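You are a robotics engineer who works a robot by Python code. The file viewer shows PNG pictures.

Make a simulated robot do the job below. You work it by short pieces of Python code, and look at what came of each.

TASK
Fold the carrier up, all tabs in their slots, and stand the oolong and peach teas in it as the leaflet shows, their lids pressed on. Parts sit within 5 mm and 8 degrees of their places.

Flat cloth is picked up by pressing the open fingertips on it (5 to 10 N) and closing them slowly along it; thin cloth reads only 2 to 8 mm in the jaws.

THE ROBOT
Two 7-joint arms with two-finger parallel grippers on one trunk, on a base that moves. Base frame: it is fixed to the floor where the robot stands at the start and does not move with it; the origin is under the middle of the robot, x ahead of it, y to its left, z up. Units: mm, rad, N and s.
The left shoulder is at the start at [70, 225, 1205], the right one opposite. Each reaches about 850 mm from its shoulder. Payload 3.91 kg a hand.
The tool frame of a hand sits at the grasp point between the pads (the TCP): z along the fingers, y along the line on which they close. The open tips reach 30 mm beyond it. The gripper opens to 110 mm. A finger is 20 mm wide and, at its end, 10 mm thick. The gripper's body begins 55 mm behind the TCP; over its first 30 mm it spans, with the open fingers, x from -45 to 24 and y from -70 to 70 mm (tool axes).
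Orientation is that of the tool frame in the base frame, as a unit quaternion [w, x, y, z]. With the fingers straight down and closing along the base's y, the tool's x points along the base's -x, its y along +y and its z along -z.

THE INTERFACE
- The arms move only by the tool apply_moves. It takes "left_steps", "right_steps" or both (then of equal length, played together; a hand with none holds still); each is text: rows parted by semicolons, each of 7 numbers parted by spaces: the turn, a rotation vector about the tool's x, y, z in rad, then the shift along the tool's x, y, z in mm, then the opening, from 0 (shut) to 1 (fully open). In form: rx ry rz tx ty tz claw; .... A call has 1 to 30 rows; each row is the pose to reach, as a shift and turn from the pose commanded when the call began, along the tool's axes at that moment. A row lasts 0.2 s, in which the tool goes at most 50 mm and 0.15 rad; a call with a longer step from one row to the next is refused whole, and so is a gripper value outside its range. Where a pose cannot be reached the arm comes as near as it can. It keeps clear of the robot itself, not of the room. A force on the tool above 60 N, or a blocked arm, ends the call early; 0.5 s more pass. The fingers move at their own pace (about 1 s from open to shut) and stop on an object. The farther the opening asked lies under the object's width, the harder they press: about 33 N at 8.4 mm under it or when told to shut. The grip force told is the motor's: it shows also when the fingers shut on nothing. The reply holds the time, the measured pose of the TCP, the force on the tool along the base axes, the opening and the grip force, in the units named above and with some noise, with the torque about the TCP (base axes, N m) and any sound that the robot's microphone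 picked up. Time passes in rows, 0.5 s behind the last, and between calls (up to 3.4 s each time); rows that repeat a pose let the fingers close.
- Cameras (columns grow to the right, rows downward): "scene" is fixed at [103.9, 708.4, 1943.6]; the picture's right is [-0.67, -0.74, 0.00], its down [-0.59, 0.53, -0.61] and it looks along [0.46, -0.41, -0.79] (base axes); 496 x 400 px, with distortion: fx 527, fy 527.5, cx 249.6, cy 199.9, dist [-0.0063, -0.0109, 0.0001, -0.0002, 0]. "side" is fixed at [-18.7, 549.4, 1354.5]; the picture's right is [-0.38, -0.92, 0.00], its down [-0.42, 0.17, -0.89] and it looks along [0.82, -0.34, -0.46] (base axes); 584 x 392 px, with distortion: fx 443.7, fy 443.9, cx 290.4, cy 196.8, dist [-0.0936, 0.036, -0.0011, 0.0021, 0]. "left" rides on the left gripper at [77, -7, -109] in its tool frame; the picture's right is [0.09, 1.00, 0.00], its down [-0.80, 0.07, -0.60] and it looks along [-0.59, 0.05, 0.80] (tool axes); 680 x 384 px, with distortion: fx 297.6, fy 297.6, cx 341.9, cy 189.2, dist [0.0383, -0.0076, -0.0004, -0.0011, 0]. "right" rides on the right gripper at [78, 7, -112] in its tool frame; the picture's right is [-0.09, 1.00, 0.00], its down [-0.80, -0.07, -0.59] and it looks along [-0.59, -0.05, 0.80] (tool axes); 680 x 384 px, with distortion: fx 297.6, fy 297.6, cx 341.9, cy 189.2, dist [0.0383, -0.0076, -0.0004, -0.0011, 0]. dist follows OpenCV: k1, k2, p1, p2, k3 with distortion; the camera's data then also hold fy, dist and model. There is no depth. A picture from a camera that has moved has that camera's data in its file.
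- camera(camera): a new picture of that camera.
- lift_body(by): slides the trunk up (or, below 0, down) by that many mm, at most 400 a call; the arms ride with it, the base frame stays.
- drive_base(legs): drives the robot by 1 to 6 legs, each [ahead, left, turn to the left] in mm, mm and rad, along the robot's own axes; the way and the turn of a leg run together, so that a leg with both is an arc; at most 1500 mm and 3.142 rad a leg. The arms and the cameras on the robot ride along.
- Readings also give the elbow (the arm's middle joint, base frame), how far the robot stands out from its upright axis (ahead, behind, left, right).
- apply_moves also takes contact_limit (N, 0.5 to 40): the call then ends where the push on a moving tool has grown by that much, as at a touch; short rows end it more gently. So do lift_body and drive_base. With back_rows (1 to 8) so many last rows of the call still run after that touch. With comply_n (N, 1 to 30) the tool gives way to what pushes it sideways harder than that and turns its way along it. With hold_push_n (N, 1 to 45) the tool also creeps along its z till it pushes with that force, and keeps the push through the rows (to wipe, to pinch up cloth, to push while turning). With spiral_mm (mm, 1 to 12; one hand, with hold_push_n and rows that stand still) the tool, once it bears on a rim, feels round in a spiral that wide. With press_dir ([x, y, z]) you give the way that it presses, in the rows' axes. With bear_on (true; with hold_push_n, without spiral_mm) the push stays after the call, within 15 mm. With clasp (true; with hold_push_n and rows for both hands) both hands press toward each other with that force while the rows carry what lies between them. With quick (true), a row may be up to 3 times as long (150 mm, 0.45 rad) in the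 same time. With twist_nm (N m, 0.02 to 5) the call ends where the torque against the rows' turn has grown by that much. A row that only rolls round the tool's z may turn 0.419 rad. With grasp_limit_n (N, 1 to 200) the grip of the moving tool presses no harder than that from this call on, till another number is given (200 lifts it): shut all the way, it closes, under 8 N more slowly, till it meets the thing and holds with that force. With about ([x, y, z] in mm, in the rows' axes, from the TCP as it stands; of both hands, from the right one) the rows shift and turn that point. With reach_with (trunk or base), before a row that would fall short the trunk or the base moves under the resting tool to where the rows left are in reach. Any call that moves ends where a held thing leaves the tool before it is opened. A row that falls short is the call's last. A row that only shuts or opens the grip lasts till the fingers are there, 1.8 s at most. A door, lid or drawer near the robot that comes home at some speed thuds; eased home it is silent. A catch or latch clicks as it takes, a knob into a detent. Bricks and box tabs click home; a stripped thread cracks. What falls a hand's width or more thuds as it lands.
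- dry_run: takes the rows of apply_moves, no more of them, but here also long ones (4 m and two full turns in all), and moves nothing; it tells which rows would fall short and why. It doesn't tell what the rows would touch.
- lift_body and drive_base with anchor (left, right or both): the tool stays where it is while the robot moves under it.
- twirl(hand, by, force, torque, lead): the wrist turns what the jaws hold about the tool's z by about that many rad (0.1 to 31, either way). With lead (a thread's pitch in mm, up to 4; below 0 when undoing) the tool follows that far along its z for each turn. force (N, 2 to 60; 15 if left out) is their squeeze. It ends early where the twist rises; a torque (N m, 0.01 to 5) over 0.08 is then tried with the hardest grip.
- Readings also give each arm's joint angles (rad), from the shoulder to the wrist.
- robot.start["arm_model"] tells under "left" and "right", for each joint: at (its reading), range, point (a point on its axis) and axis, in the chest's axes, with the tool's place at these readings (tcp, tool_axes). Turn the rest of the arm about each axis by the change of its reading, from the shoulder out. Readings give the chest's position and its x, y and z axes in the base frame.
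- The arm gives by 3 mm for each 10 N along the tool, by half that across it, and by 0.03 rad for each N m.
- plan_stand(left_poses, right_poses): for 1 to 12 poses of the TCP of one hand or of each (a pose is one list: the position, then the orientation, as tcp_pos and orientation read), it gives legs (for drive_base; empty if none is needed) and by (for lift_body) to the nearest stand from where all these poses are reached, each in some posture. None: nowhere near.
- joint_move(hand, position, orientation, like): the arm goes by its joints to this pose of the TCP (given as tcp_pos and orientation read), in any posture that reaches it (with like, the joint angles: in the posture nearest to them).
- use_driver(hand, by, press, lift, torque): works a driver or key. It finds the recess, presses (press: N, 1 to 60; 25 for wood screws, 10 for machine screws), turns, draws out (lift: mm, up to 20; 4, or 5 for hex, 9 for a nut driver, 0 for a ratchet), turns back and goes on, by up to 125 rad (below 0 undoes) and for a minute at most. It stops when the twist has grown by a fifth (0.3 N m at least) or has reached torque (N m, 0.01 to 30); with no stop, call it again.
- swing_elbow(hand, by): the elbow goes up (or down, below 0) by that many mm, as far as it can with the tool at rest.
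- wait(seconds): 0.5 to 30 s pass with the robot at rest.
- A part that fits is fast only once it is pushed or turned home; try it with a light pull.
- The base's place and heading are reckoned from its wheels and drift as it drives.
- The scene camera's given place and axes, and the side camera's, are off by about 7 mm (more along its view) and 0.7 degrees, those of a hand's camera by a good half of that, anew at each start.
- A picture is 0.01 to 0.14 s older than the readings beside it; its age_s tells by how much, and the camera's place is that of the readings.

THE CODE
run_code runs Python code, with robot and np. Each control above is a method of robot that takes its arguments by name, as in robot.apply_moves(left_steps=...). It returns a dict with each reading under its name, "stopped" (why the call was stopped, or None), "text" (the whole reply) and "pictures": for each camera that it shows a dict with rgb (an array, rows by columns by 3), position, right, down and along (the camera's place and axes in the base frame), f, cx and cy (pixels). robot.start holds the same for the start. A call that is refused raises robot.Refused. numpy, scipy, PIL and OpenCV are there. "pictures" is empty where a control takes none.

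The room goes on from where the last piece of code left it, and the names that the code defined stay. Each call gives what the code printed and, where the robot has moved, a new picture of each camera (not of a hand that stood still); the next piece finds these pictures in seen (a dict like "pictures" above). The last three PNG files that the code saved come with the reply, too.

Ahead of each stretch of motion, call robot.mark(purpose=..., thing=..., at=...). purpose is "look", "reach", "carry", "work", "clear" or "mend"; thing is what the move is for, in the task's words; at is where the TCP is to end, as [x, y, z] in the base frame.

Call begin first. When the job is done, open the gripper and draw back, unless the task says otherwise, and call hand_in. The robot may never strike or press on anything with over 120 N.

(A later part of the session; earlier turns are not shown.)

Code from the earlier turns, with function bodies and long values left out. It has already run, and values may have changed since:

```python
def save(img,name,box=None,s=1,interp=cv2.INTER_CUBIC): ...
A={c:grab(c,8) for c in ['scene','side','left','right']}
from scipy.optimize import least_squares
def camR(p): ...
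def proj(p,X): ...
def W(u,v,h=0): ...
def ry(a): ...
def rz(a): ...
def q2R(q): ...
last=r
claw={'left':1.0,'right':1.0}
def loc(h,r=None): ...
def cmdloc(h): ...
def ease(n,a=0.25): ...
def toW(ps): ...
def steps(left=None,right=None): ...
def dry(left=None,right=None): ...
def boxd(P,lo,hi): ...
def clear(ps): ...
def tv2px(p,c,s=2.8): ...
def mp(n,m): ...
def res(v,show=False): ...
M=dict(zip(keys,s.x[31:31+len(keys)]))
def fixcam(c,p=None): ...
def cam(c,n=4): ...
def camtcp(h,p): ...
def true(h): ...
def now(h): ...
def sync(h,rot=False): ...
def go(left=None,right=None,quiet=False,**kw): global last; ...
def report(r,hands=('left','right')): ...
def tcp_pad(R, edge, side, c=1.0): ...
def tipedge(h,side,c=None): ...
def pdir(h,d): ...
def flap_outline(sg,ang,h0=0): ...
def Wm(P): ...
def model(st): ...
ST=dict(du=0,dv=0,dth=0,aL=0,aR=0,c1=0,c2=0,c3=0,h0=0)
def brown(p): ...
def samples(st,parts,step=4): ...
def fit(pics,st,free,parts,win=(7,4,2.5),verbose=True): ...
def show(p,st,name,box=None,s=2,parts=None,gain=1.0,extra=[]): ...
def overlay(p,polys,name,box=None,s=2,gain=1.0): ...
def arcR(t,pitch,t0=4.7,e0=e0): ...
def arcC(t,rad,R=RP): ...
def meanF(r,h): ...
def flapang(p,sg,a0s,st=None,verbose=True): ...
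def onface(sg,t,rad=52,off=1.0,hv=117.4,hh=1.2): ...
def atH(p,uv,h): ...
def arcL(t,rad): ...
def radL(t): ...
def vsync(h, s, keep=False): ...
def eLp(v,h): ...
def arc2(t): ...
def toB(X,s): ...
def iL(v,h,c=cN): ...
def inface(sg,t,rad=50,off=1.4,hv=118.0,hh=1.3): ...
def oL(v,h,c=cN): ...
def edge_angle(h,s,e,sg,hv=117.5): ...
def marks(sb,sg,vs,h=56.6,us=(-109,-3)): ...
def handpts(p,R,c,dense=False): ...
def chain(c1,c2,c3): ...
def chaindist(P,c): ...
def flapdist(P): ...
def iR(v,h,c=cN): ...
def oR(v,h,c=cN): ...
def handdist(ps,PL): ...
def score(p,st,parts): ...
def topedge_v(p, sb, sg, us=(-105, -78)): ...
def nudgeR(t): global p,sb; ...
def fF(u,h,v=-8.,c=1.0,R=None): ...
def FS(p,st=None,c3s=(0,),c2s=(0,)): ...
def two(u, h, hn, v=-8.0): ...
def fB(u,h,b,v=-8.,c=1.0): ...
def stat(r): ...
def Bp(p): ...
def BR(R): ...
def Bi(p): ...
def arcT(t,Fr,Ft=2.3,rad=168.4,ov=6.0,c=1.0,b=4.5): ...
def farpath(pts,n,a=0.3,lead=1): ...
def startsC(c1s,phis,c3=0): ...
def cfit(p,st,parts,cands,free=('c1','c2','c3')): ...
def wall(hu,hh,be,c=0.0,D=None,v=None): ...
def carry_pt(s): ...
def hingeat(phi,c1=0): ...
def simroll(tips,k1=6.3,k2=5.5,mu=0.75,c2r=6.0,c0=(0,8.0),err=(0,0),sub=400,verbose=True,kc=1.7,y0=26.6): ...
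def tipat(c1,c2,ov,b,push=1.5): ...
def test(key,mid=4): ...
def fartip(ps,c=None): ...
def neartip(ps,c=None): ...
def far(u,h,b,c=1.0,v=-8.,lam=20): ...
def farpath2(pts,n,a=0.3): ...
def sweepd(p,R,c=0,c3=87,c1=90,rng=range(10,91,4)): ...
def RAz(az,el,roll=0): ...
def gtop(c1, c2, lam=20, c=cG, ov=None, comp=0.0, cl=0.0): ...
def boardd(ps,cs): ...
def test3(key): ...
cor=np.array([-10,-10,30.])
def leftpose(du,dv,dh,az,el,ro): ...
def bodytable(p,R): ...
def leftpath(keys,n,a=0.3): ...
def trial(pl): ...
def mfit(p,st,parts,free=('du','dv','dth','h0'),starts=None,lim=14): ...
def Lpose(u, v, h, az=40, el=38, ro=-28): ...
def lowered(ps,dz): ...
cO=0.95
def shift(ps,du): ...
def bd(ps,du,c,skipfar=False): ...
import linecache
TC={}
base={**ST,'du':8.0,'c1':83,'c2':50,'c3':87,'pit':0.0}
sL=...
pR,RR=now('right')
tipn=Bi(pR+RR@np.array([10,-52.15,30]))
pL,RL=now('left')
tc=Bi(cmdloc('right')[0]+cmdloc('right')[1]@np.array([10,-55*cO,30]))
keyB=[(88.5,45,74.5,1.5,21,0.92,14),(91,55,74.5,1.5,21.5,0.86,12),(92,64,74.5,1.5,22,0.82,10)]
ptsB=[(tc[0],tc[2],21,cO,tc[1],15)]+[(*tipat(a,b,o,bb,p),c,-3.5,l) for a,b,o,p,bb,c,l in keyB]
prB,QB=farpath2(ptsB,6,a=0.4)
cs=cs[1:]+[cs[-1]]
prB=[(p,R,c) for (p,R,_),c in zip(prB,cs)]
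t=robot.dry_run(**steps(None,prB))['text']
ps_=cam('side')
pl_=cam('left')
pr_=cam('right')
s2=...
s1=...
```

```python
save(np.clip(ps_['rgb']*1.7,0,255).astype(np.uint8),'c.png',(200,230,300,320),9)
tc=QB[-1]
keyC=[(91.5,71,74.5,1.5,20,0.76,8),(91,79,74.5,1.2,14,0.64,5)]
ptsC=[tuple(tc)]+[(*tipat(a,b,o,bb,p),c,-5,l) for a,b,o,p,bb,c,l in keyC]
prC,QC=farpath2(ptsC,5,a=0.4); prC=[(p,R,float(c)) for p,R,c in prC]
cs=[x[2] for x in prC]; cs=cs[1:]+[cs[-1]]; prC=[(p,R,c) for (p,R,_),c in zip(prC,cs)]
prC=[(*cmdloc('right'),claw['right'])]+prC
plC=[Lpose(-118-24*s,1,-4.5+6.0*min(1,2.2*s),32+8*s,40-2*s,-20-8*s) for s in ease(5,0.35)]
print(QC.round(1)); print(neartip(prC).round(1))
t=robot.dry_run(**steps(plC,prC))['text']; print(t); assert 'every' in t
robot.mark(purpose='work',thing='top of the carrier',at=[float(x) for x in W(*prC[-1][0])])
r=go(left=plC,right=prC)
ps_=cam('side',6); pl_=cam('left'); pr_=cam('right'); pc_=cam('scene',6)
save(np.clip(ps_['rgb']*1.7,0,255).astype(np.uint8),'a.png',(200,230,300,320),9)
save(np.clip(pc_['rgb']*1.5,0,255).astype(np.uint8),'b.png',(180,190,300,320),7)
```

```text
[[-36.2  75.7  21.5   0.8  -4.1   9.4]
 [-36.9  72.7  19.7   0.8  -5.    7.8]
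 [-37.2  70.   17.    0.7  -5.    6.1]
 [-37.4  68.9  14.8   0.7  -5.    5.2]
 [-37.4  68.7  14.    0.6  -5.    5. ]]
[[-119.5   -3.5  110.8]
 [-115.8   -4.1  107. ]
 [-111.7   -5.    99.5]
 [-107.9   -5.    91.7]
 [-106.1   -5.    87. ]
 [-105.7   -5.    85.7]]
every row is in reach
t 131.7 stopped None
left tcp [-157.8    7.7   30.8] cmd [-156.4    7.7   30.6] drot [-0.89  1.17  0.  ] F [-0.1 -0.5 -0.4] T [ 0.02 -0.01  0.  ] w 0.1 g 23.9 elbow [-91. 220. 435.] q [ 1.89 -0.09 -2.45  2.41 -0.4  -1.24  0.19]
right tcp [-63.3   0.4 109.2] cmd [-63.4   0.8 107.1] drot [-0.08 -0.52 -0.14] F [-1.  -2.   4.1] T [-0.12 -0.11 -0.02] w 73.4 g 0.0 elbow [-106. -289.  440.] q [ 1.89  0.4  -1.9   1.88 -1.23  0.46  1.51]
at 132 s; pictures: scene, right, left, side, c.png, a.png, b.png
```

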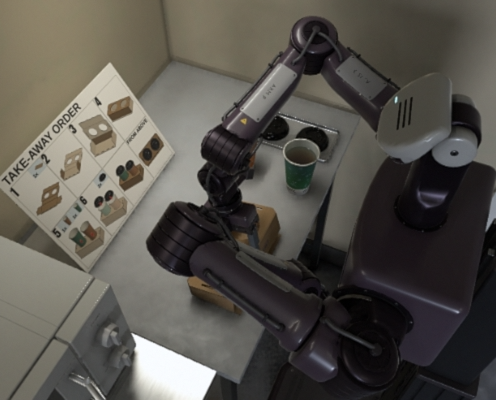

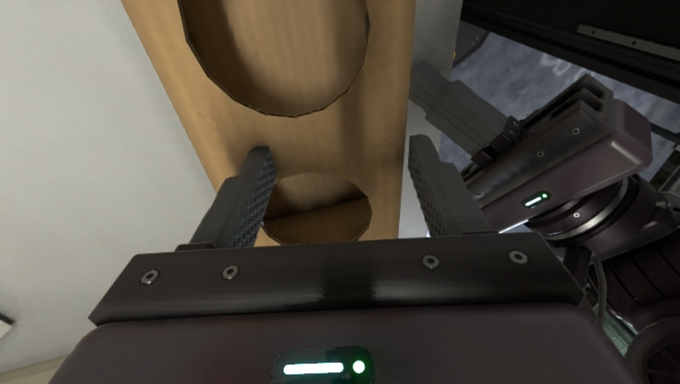

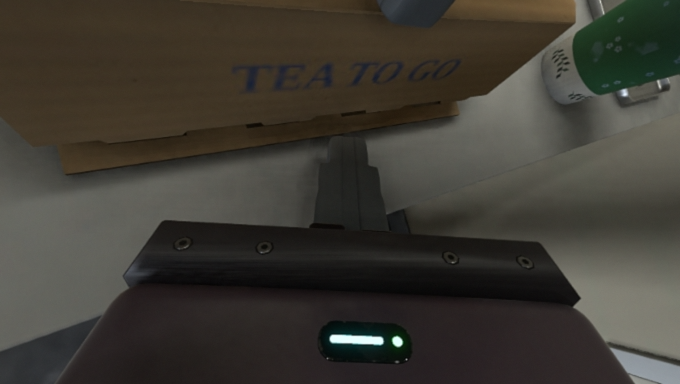

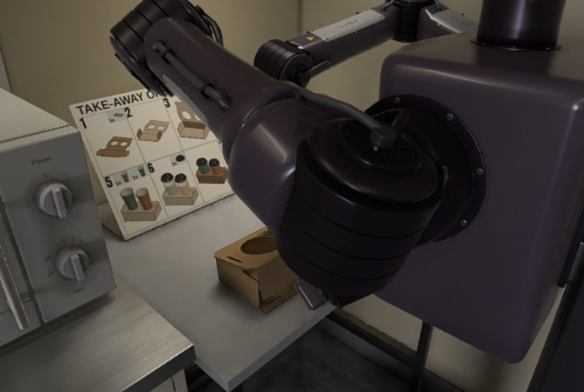

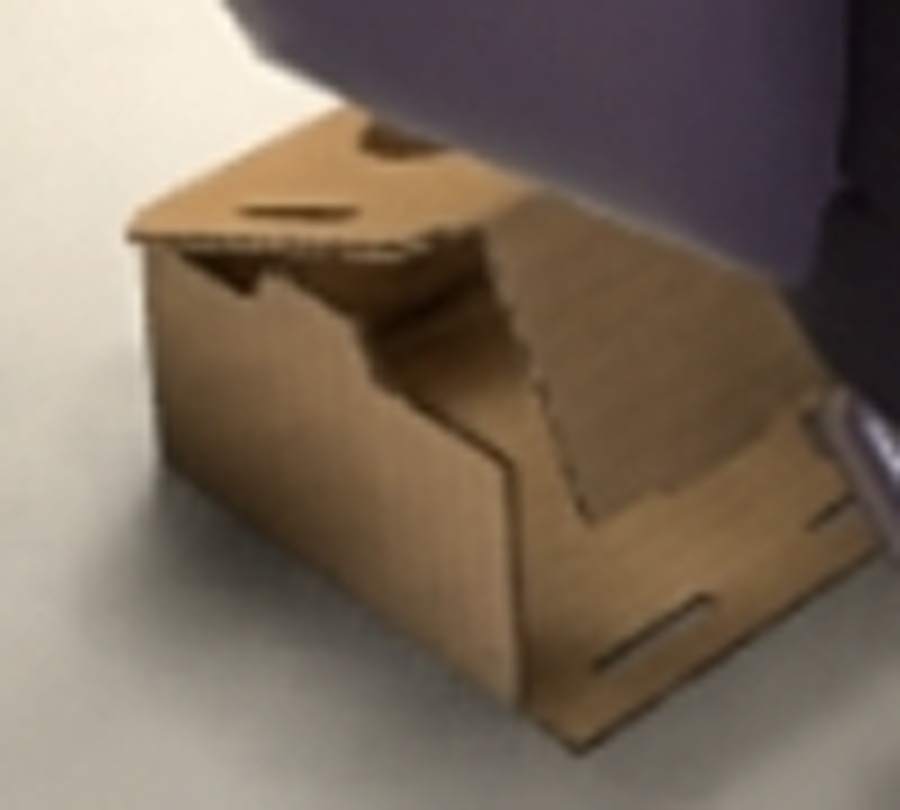

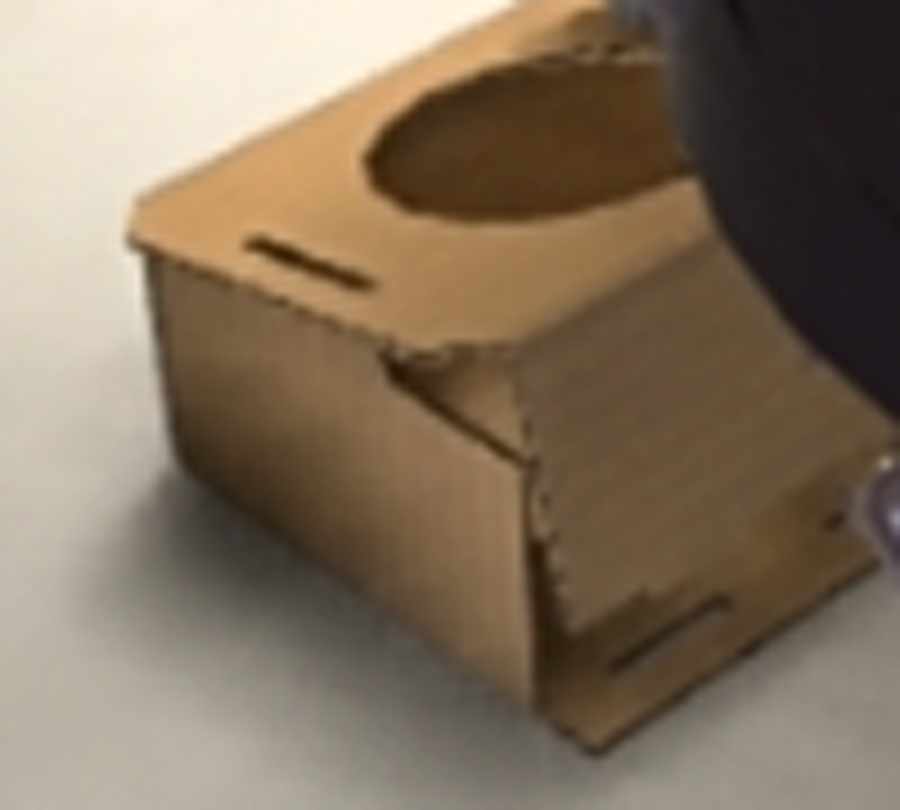

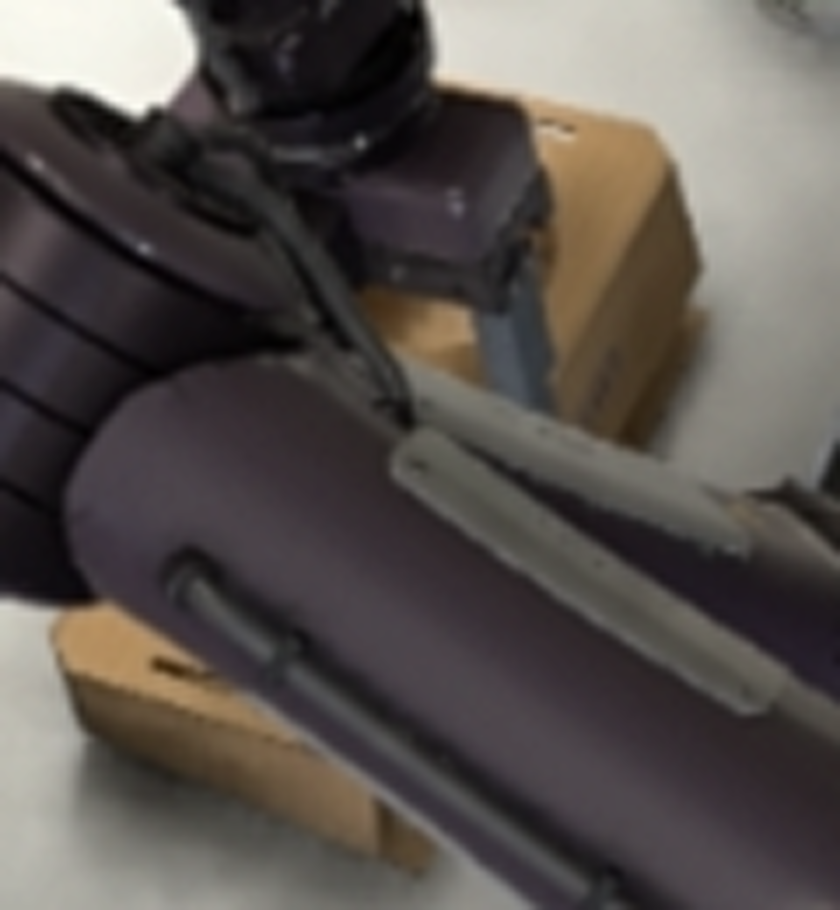

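```python
TB=2.8
model_thin=model
def model_thick(st):
    # outer/upper faces of the nearly closed carrier; h0 = table level
    hw=M['hw']; P={}; t=TB
    P['lip']=[(M['uf0'],hw,t),(M['uF'],hw,t),(M['uF'],-hw,t),(M['uf0'],-hw,t)]
    P['lipB']=[(M['uF'],hw,0),(M['uF'],-hw,0)]
    P['lipL']=[(M['uf0'],hw,0),(M['uF'],hw,0)]
    for i,c in enumerate((86.4,28.8,-28.8,-86.4)): P[f'slot{i}']=[(M['s0'],c+15,t),(M['s0'],c-15,t),(M['s1'],c-15,t),(M['s1'],c+15,t),(M['s0'],c+15,t)]
    for sg,n in ((1,'L'),(-1,'R')):
        P['flap'+n]=np.array(flap_outline(sg,st['a'+n]),float)+[0,sg*t/2,t/2]
    a1=np.radians(st['c1']); a2=a1+np.radians(st['c2']); a3=a2+np.radians(st['c3'])
    d=lambda a:np.array([np.cos(a),0,np.sin(a)]); no=lambda a:np.array([np.sin(a),0,-np.cos(a)])*t/2; V=np.array([0,1.,0])
    p1=np.array([0,0,t/2]); p2=p1+M['c2']*d(a1); Lt=M['c3']-M['c2']; p3=p2+Lt*d(a2); Lf=M['uE']-M['c3']
    for sg,n in ((1,'L'),(-1,'R')):
        P['back'+n]=[p1+no(a1)+sg*hw*V,p2+no(a1)+sg*hw*V]
        P['top'+n]=np.array([p2+sg*hw*V,p2+10.5*d(a2)+sg*129*V,p3-10.5*d(a2)+sg*129*V,p3+sg*hw*V])+no(a2)
        P['front'+n]=np.array([p3+sg*hw*V,p3+Lf*d(a3)+sg*hw*V])+no(a3)
        P['tslot'+n]=np.array([p2+(u-M['c2'])*d(a2)+sg*v*V for u,v in ((M['tu0'],M['tv0']),(M['tu1'],M['tv0']),(M['tu1'],M['tv1']),(M['tu0'],M['tv1']),(M['tu0'],M['tv0']))])+no(a2)
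        P['hole'+n]=np.array([p2+(55.6+38.3*np.cos(x))*d(a2)+(sg*55.9+38.3*np.sin(x))*V for x in np.linspace(0,2*np.pi,25)])+no(a2)
    e=[(0,hw)]
    for c in (86.4,28.8,-28.8,-86.4): e+=[(0,c+13.5),(3,c+12.5),(3,c-12.5),(0,c-13.5)]
    e+=[(0,-hw)]
    P['edge']=np.array([p3+(Lf+a)*d(a3)+v*V for a,v in e])+no(a3)
    P['k2']=np.array([p2+hw*V,p2-hw*V])+no(a2)*0.7+no(a1)*0.7; P['k3']=np.array([p3+hw*V,p3-hw*V])+no(a2)*0.7+no(a3)*0.7
    Rm=rz(st['dth'])@ry(st.get('pit',0)); return {k:np.array(v,float)@Rm.T+[st['du'],st['dv'],st['h0']] for k,v in P.items()}
model=model_thick
b0={**ST,'du':-1.5,'c1':90,'c2':77.5,'c3':86,'h0':-1.5,'pit':0}
show(pl_,b0,'c.png',(0,0,620,220),1.9,gain=2.2,parts=['lip','lipB','slot0','slot1','slot2','slot3','edge','frontL','frontR','k3','topR'])
save(np.clip(pl_['rgb']*2.4,0,255).astype(np.uint8),'b.png',(0,0,620,220),1.9)
s1=mfit(ps_,{**b0,'du':-4.5,'dv':0.9,'h0':2.3},['lipB','lipL','slot0','topL','tslotL','holeL','frontL','backL','k2'],free=('du','dv','h0','c1','c2','c3'),starts=[dict(c2=b) for b in (-2,0,2)])
show(ps_,s1,'a.png',(200,230,300,320),9,gain=1.7)
```

```text
Traceback (most recent call last):
  File "code104", line 32, in <module>
    s1=mfit(ps_,{**b0,'du':-4.5,'dv':0.9,'h0':2.3},['lipB','lipL','slot0','topL','tslotL','holeL','frontL','backL','k2'],free=('du','dv','h0','c1','c2','c3'),starts=[dict(c2=b) for b in (-2,0,2)])
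  File "code94", line 14, in mfit
    print('mfit',{k:round(float(best[1][k]),2) for k in free},round(best[0],1)); return best[1]
                                ~~~~^^^
TypeError: 'NoneType' object is not subscriptable
at 132 s; pictures: c.png, b.png
```

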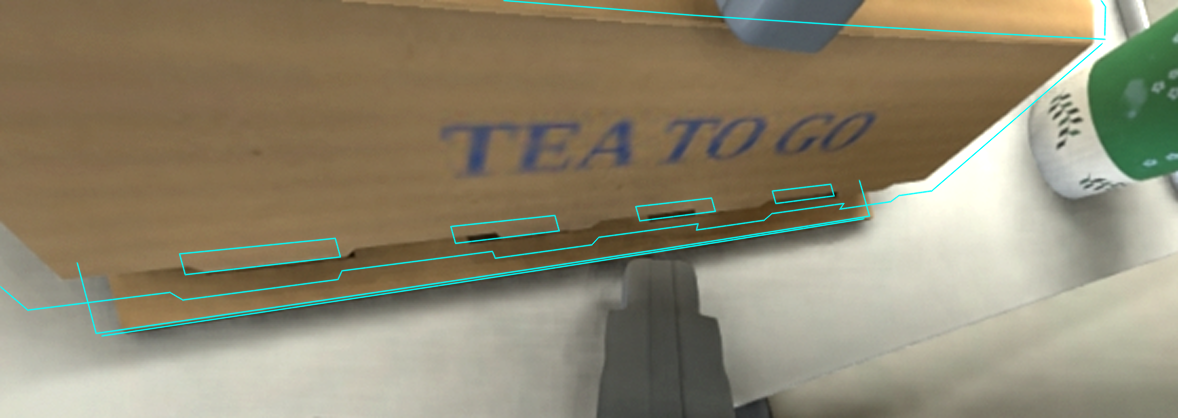

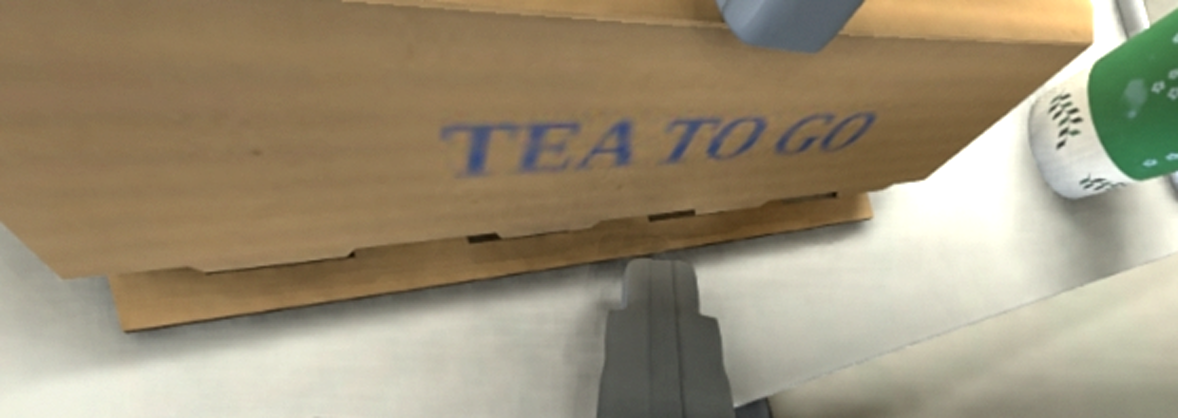

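```python
import traceback
try: print(fit([ps_],{**b0,'du':-4.5,'dv':0.9,'h0':2.3},['du','dv','h0','c1','c2','c3'],['lipB','lipL','slot0','topL','tslotL','holeL','frontL','backL','k2']))
except Exception: traceback.print_exc()
def ptfit(p,st,obs,free,prior={}):
    def f(x):
        s={**st,**dict(zip(free,x))}; m=model(s)
        r=[(proj(p,Wm(np.array([m[k][i]])))[0]-np.array(uv)) for k,i,uv in obs]
        return np.r_[np.concatenate(r),[(s[k]-v)/sg for k,(v,sg) in prior.items()]]
    s=least_squares(f,[st[k] for k in free]); o={**st,**dict(zip(free,s.x))}
    print({k:round(float(o[k]),2) for k in free},'rms',np.sqrt(np.mean(s.fun**2)).round(2),s.fun.round(1)); return o
P_=lambda x,y,s=1.9,o=(0,0):((x+0.5)/s-0.5+o[0],(y+0.5)/s-0.5+o[1])
obs=[('lip',1,P_(126,330)),('lip',2,P_(872,217)),('frontL',1,P_(63,278)),('frontR',1,P_(926,180)),('frontR',0,P_(1091,44)),('edge',2,P_(205,272)),('edge',3,P_(350,255))]
sL=ptfit(pl_,b0,obs,['du','dv','h0','dth','c2','c3'])
show(pl_,sL,'c.png',(0,0,620,220),1.9,gain=2.2,parts=['lip','lipB','slot0','slot1','slot2','slot3','edge','frontL','frontR','k3','topR'])
```

```text
{'du': 5.45, 'dv': -10.76, 'h0': -9.07, 'c1': 85.78, 'c2': 82.15, 'c3': 100.28} n 129 med 0.14
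{'du': np.float64(5.448309178053575), 'dv': np.float64(-10.759077721658988), 'dth': -0.6, 'aL': 90, 'aR': 90, 'c1': np.float64(85.77874476068784), 'c2': np.float64(82.14636373294482), 'c3': np.float64(100.2810781666929), 'h0': np.float64(-9.072381122544899), 'pit': 0}
{'du': -0.59, 'dv': -5.85, 'h0': -4.81, 'dth': -0.53, 'c2': 77.26, 'c3': 91.12} rms 1.03 [-0.4 -0.7 -2.  -1.  -0.1  0.7 -1.5 -0.7  2.   1.3  0.3 -0.1  0.5 -0.1]
at 132 s; pictures: c.png
```

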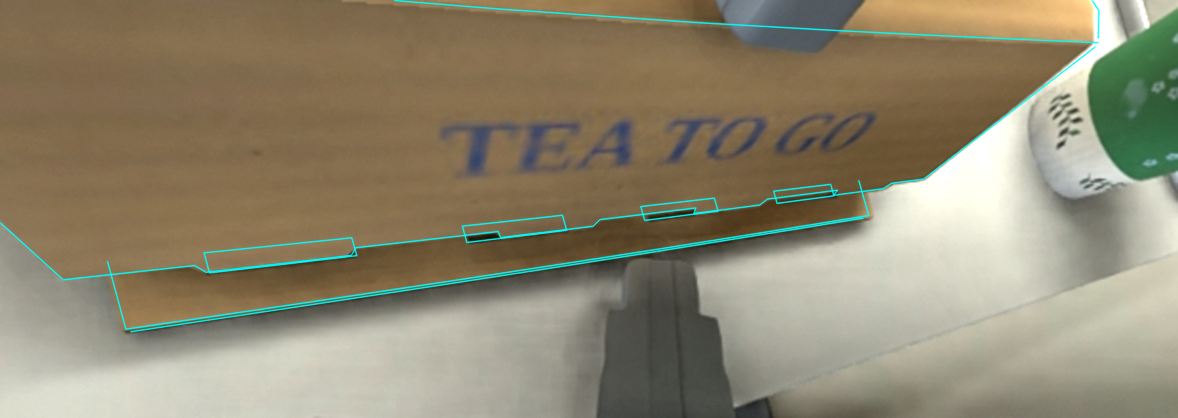

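```python
ptsD=[tuple(QC[-1]),(-38.6,65.5,9.5,0.6,-6,3),(-39.2,63.0,5.5,0.58,-7,1)]
prD,QD=farpath2(ptsD,5,a=0.3); prD=[(p,R,0.58) for p,R,c in prD]
print(QD.round(1))
robot.mark(purpose='work',thing='top of the carrier onto the end tabs',at=[float(x) for x in W(*prD[-1][0])])
r=go(right=prD+[prD[-1]]*2,contact_limit=7)
ps_=cam('side',6); pl_=cam('left'); pr_=cam('right'); pc_=cam('scene',6)
save(np.clip(ps_['rgb']*1.7,0,255).astype(np.uint8),'a.png',(200,230,300,320),9)
save(np.clip(pc_['rgb']*1.5,0,255).astype(np.uint8),'b.png',(180,190,300,320),7)
save(np.clip(pl_['rgb']*2.4,0,255).astype(np.uint8),'c.png',(0,0,620,220),1.9)
pR,RR=now('right'); w=last['right_gripper_width']/2; print(Bi(pR+RR@np.array([10,-w,30])),Bi(pR+RR@np.array([10,w,30])))
```

```text
[[-37.6  68.1  13.2   0.6  -5.2   4.7]
 [-38.3  66.5  11.    0.6  -5.7   3.7]
 [-38.8  64.9   8.6   0.6  -6.2   2.6]
 [-39.1  63.5   6.3   0.6  -6.8   1.4]
 [-39.2  63.    5.5   0.6  -7.    1. ]]
t 133.4 stopped None
left tcp [-157.6    8.    30.7] cmd [-156.4    7.7   30.6] drot [-0.91  1.17  0.01] F [ 0.2 -0.8 -0.6] T [ 0.02 -0.02  0.01] w 0.1 g 22.8 elbow [-91. 220. 435.] q [ 1.89 -0.1  -2.45  2.41 -0.4  -1.24  0.19]
right tcp [-68.    1.8  97.8] cmd [-67.4   1.   96.1] drot [-0.03 -0.22 -0.11] F [-0.7  0.7  4.8] T [-0.   -0.11  0.  ] w 63.4 g 0.0 elbow [-102. -275.  447.] q [ 1.91  0.36 -1.9   1.96 -1.24  0.3   1.61]
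  > left_mean force: [-0.05, -0.08, -0.28]
  > right_mean force: [-1.55, 0.52, 3.84]
[-39.83076743  -6.31406599  64.83146067] [-102.96198133   -6.18879644   70.66191007]
at 133 s; pictures: scene, right, side, a.png, b.png, c.png
```

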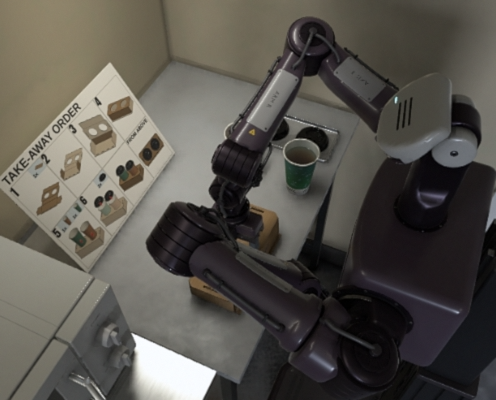

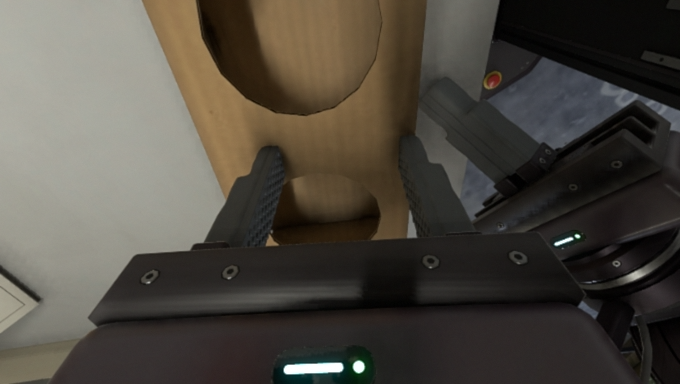

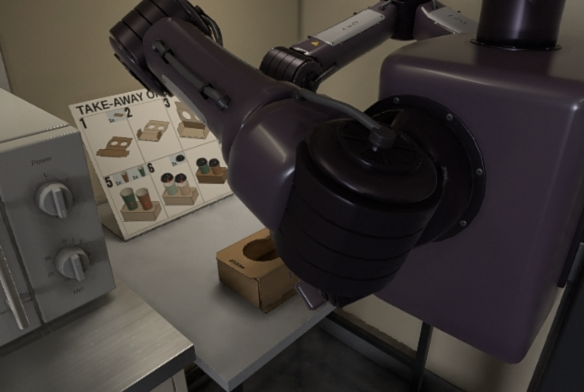

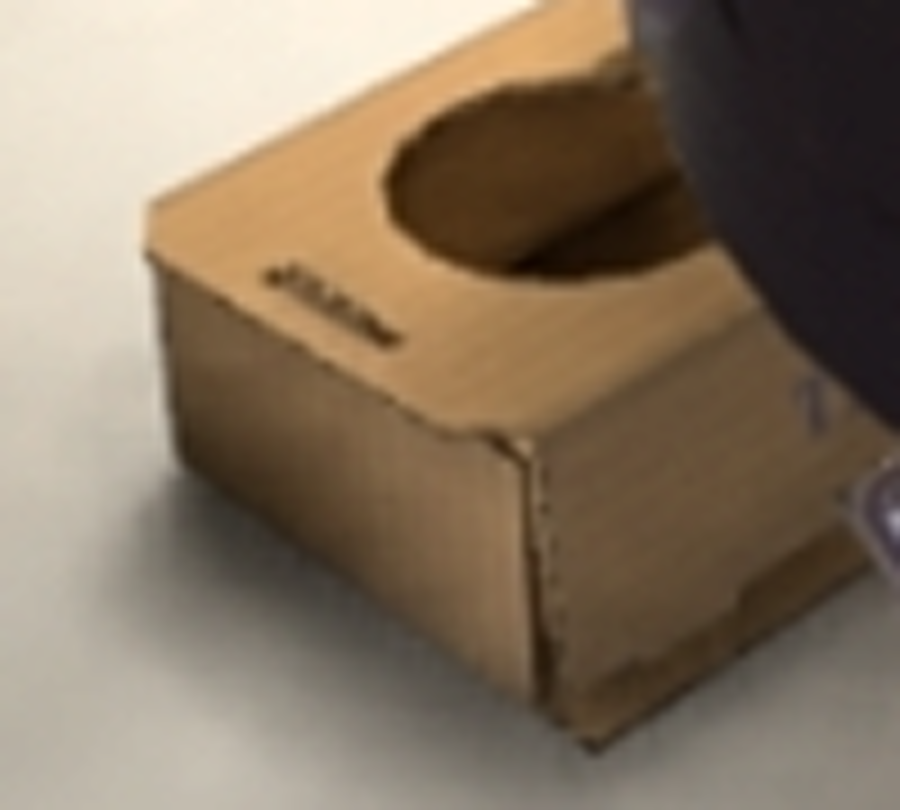

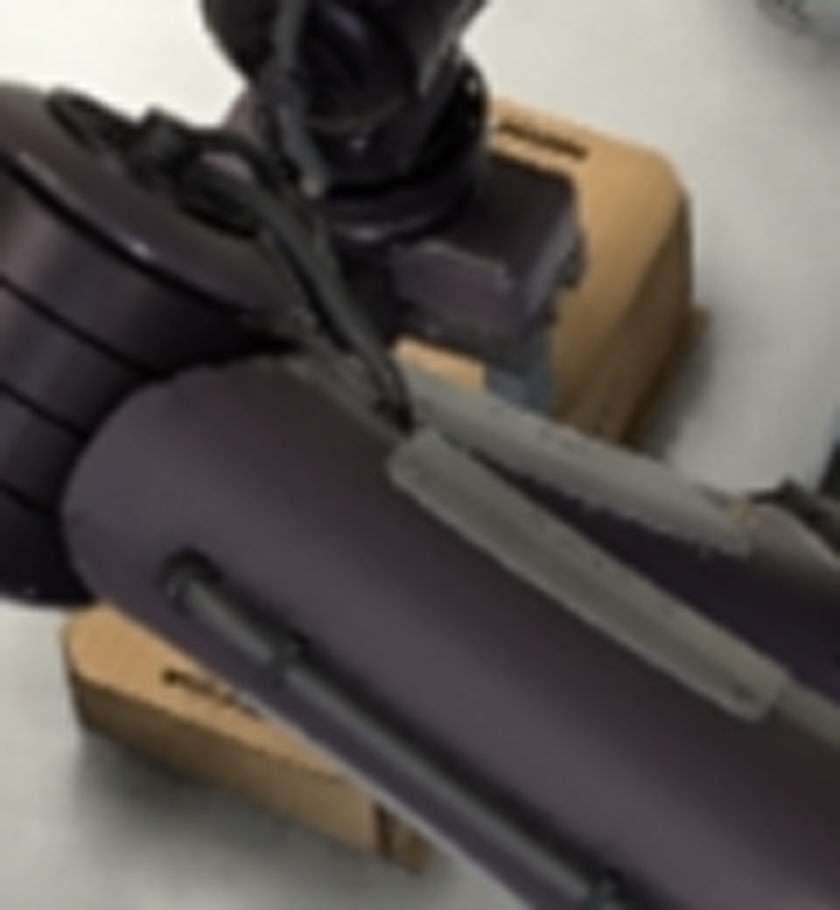

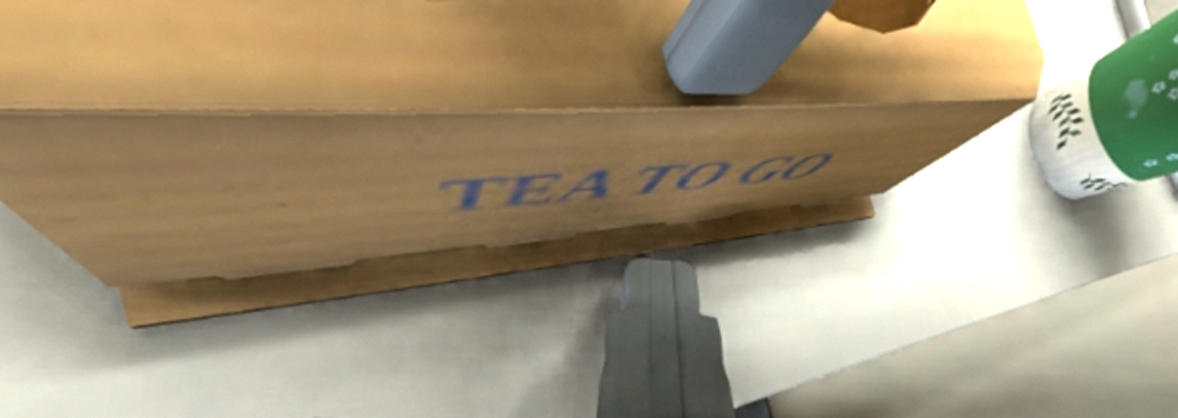

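```python
plP=[Lpose(u,1,h) for u,h in ((-138,3.5),(-132,5),(-127,5.5),(-124,5.5),(-122,5.5),(-120.3,5.5),(-118.8,5.5))]
t=robot.dry_run(**steps(plP,None))['text']; print(t,[bodytable(p,R)[0] for p,R,c in plP]); assert 'every' in t
robot.mark(purpose='work',thing='front wall of the carrier',at=[float(x) for x in W(*plP[-1][0])])
r=go(left=plP,contact_limit=2.5)
ps_=cam('side',6); pl_=cam('left'); pr_=cam('right')
save(np.clip(ps_['rgb']*1.7,0,255).astype(np.uint8),'a.png',(200,230,300,320),9)
save(np.clip(pl_['rgb']*2.4,0,255).astype(np.uint8),'c.png',(0,40,620,260),1.9)
pL,RL=now('left'); print((pL+RL@cor).round(1),(pL+RL@np.array([10,-10,30])).round(1))
```

```text
every row is in reach [12.7, 11.1, 11.3, 11.3, 11.3, 11.3, 11.3]
t 135.2 stopped stopped in row 6 (left hand): the force on the tool changed by as much as was asked; the commanded pose now lies on the row's line, as far along as the tool got
left tcp [-137.5    8.    35.6] cmd [-133.2    7.7   34.6] drot [-0.87  1.07 -0.04] F [-0.5  1.1  0.5] T [ 0.03 -0.01 -0.04] w 0.1 g 23.2 elbow [-102.  205.  464.] q [ 2.   -0.15 -2.49  2.4  -0.3  -1.18  0.22]
right tcp [-67.1   1.8  98.5] cmd [-67.4   1.   96.1] drot [ 0.   -0.46 -0.16] F [ 0.6 -0.1  1.5] T [ 0.01 -0.08 -0.03] w 63.2 g 0.2 elbow [-105. -274.  447.] q [ 1.91  0.36 -1.9   1.96 -1.24  0.3   1.61]
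  > stopped in row 6 (left hand): the force on the tool changed by as much as was asked; the commanded pose now lies on the row's line, as far along as the tool got
[-123.7    0.8    6.3] [-109.1    1.2   19.9]
at 135 s; pictures: scene, left, side, a.png, c.png
```

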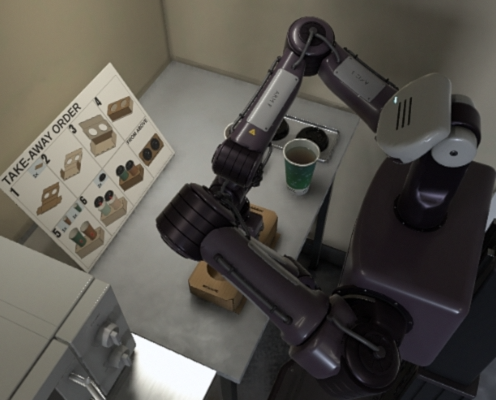

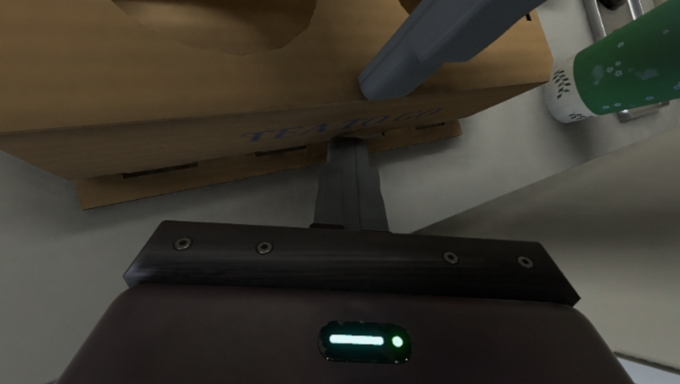

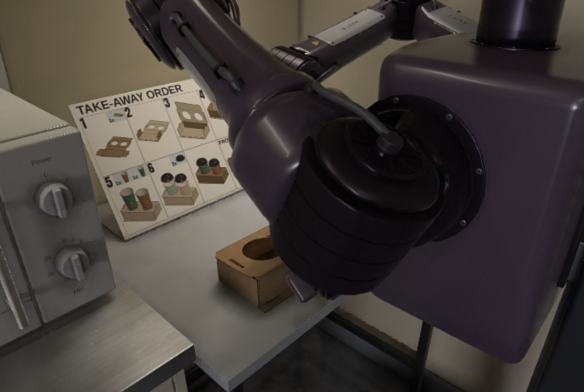

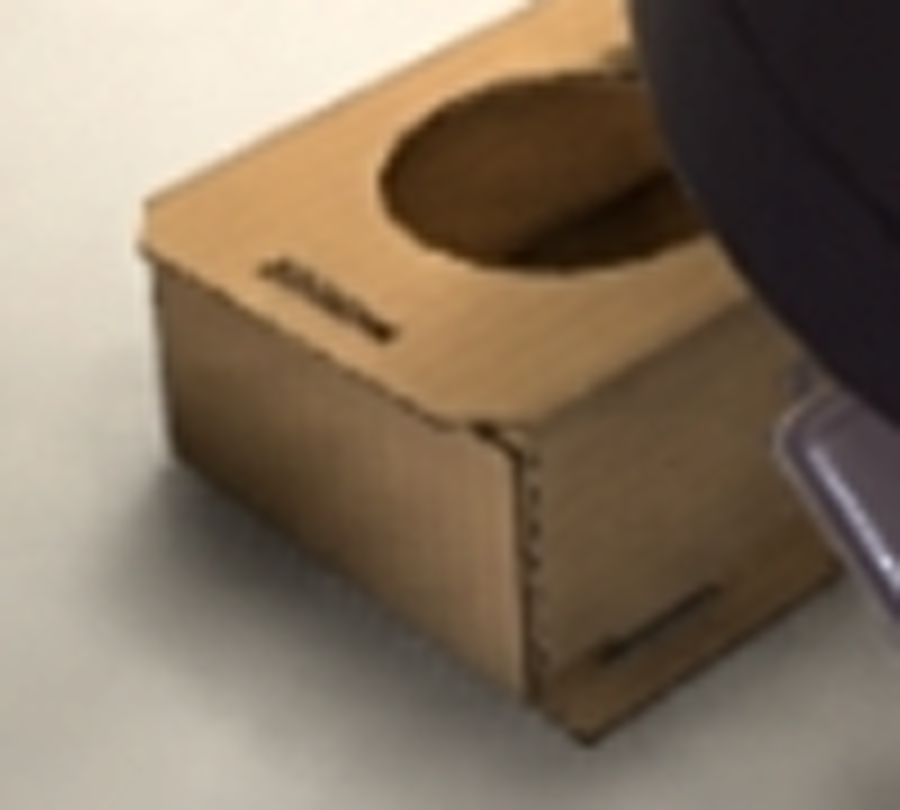

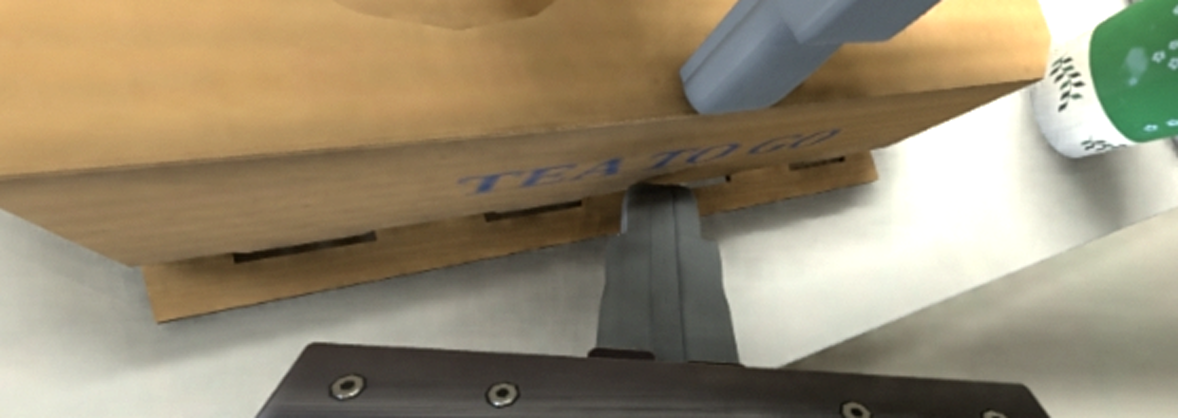

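```python
prE=[far(u,h,b,0.58,-8,0) for u,h,b in ((-38.7,62.6,4),(-38.4,62.0,2),(-38.2,61.3,0.3),(-38.0,60.2,-0.5),(-38.0,58.8,-0.7),(-38.0,57.4,-0.7),(-38.0,56.0,-0.7))]
robot.mark(purpose='work',thing='tabs of the carrier into their slots',at=[float(x) for x in W(*prE[-1][0])])
r=go(right=prE+[prE[-1]]*2,contact_limit=16)
ps_=cam('side',6); pl_=cam('left'); pr_=cam('right')
save(np.clip(ps_['rgb']*1.7,0,255).astype(np.uint8),'a.png',(200,230,300,320),9)
save(np.clip(pl_['rgb']*2.4,0,255).astype(np.uint8),'c.png',(0,40,620,260),1.9)
pR,RR=now('right'); w=last['right_gripper_width']/2; print(Bi(pR+RR@np.array([10,-w,30])),Bi(pR+RR@np.array([10,w,30])))
```

```text
t 137.2 stopped stopped in row 7 (right hand): the force on the tool changed by as much as was asked; the commanded pose now lies on the row's line, as far along as the tool got
left tcp [-137.6    8.1   35.5] cmd [-137.5    8.    35.6] drot [-0.85  1.06 -0.05] F [ 0.4  0.2 -0.8] T [ 0.02  0.02 -0.04] w 0.1 g 24.0 elbow [-105.  205.  464.] q [ 2.   -0.15 -2.49  2.4  -0.3  -1.18  0.22]
right tcp [-67.6   1.3  94.7] cmd [-69.6   0.5  85.6] drot [ 0.02  0.38 -0.47] F [ 0.8 -0.4  1.8] T [-0.01  0.05  0.  ] w 63.1 g 0.0 elbow [-101. -271.  445.] q [ 1.92  0.35 -1.9   2.02 -1.24  0.2   1.68]
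  > stopped in row 7 (right hand): the force on the tool changed by as much as was asked; the commanded pose now lies on the row's line, as far along as the tool got
[-36.57364002  -7.42437198  64.86138734] [-99.67056108  -6.90956531  64.50992274]
at 137 s; pictures: scene, right, side, a.png, c.png
```

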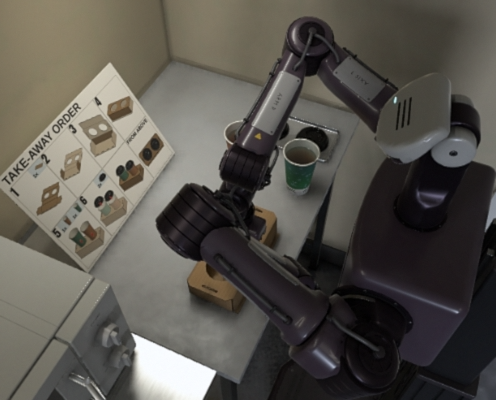

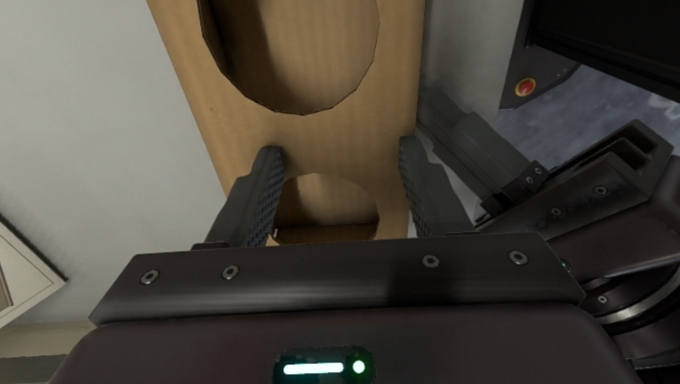

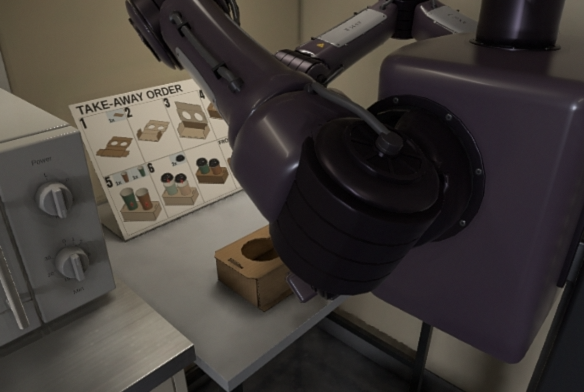

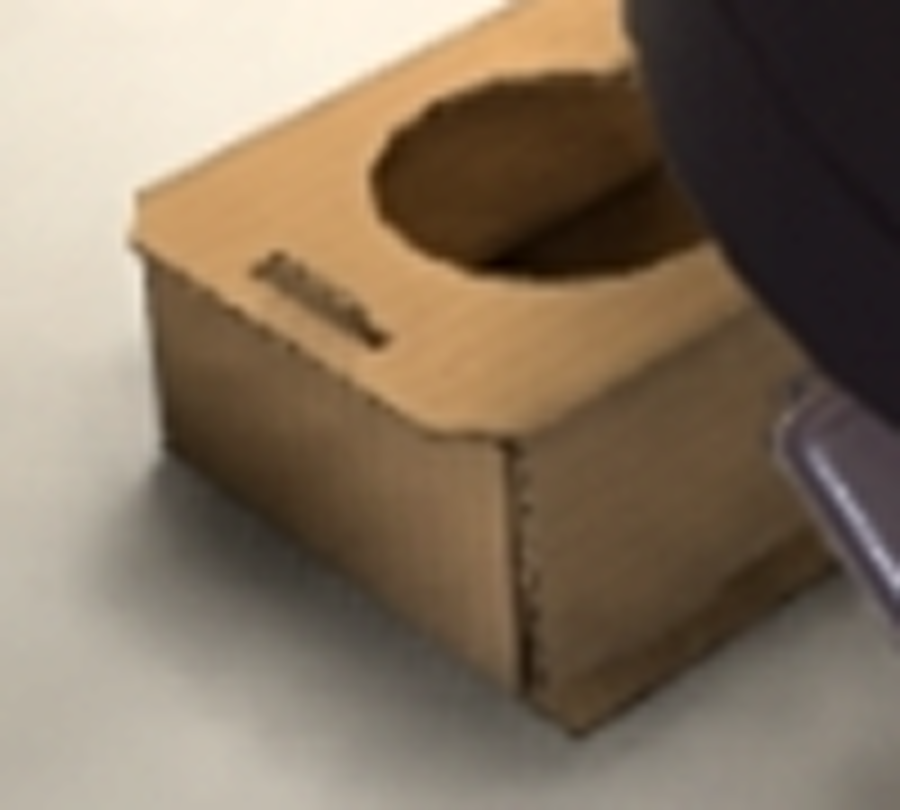

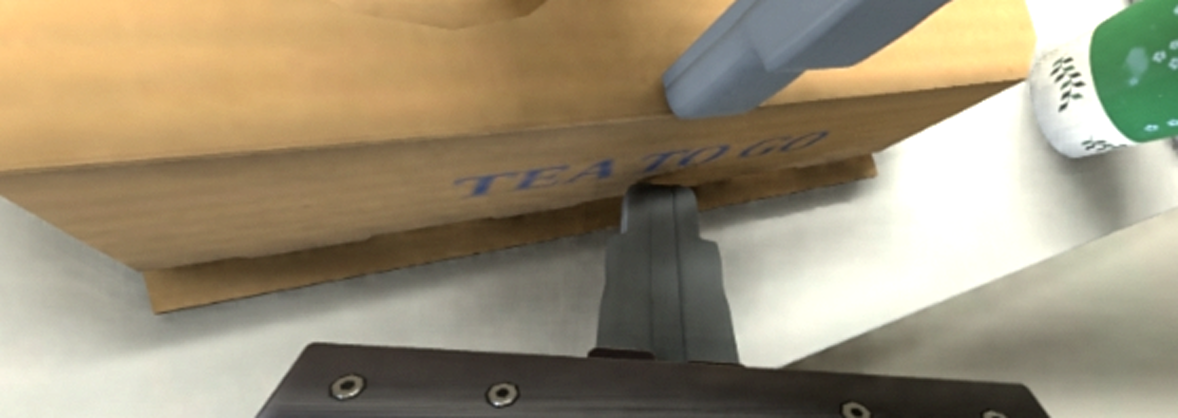

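```python
print([k for k in last if 'sound' in k or 'hear' in k]); print(r['text'][:300])
pl_=cam('left',10)
g=lambda im,k:np.clip(im.astype(float)*k,0,255).astype(np.uint8)
save(g(pl_['rgb'],3.0),'a.png',(60,140,230,220),7)
save(g(pl_['rgb'],3.5),'b.png',(230,100,480,180),5)
ps_=cam('side',12); save(g(ps_['rgb'],2.2),'c.png',(240,270,300,320),16)
```

```text
[]
t: 137.2
left_tcp_pos: [532.5, 273.8, 884.7]
left_orientation: [0.171, 0.895, 0.101, 0.4]
left_wrist_force: [0.3, 0.3, -0.8]
left_ft_torque: [0.01, 0.03, -0.04]
left_gripper_width: 0.1
left_grasp_force: 24.0
left_joint angles: [2.004, -0.154, -2.494, 2.396, -0.302, -1.175, 0.216]
left_elbow: [483.0,
at 137 s; pictures: a.png, b.png, c.png
```

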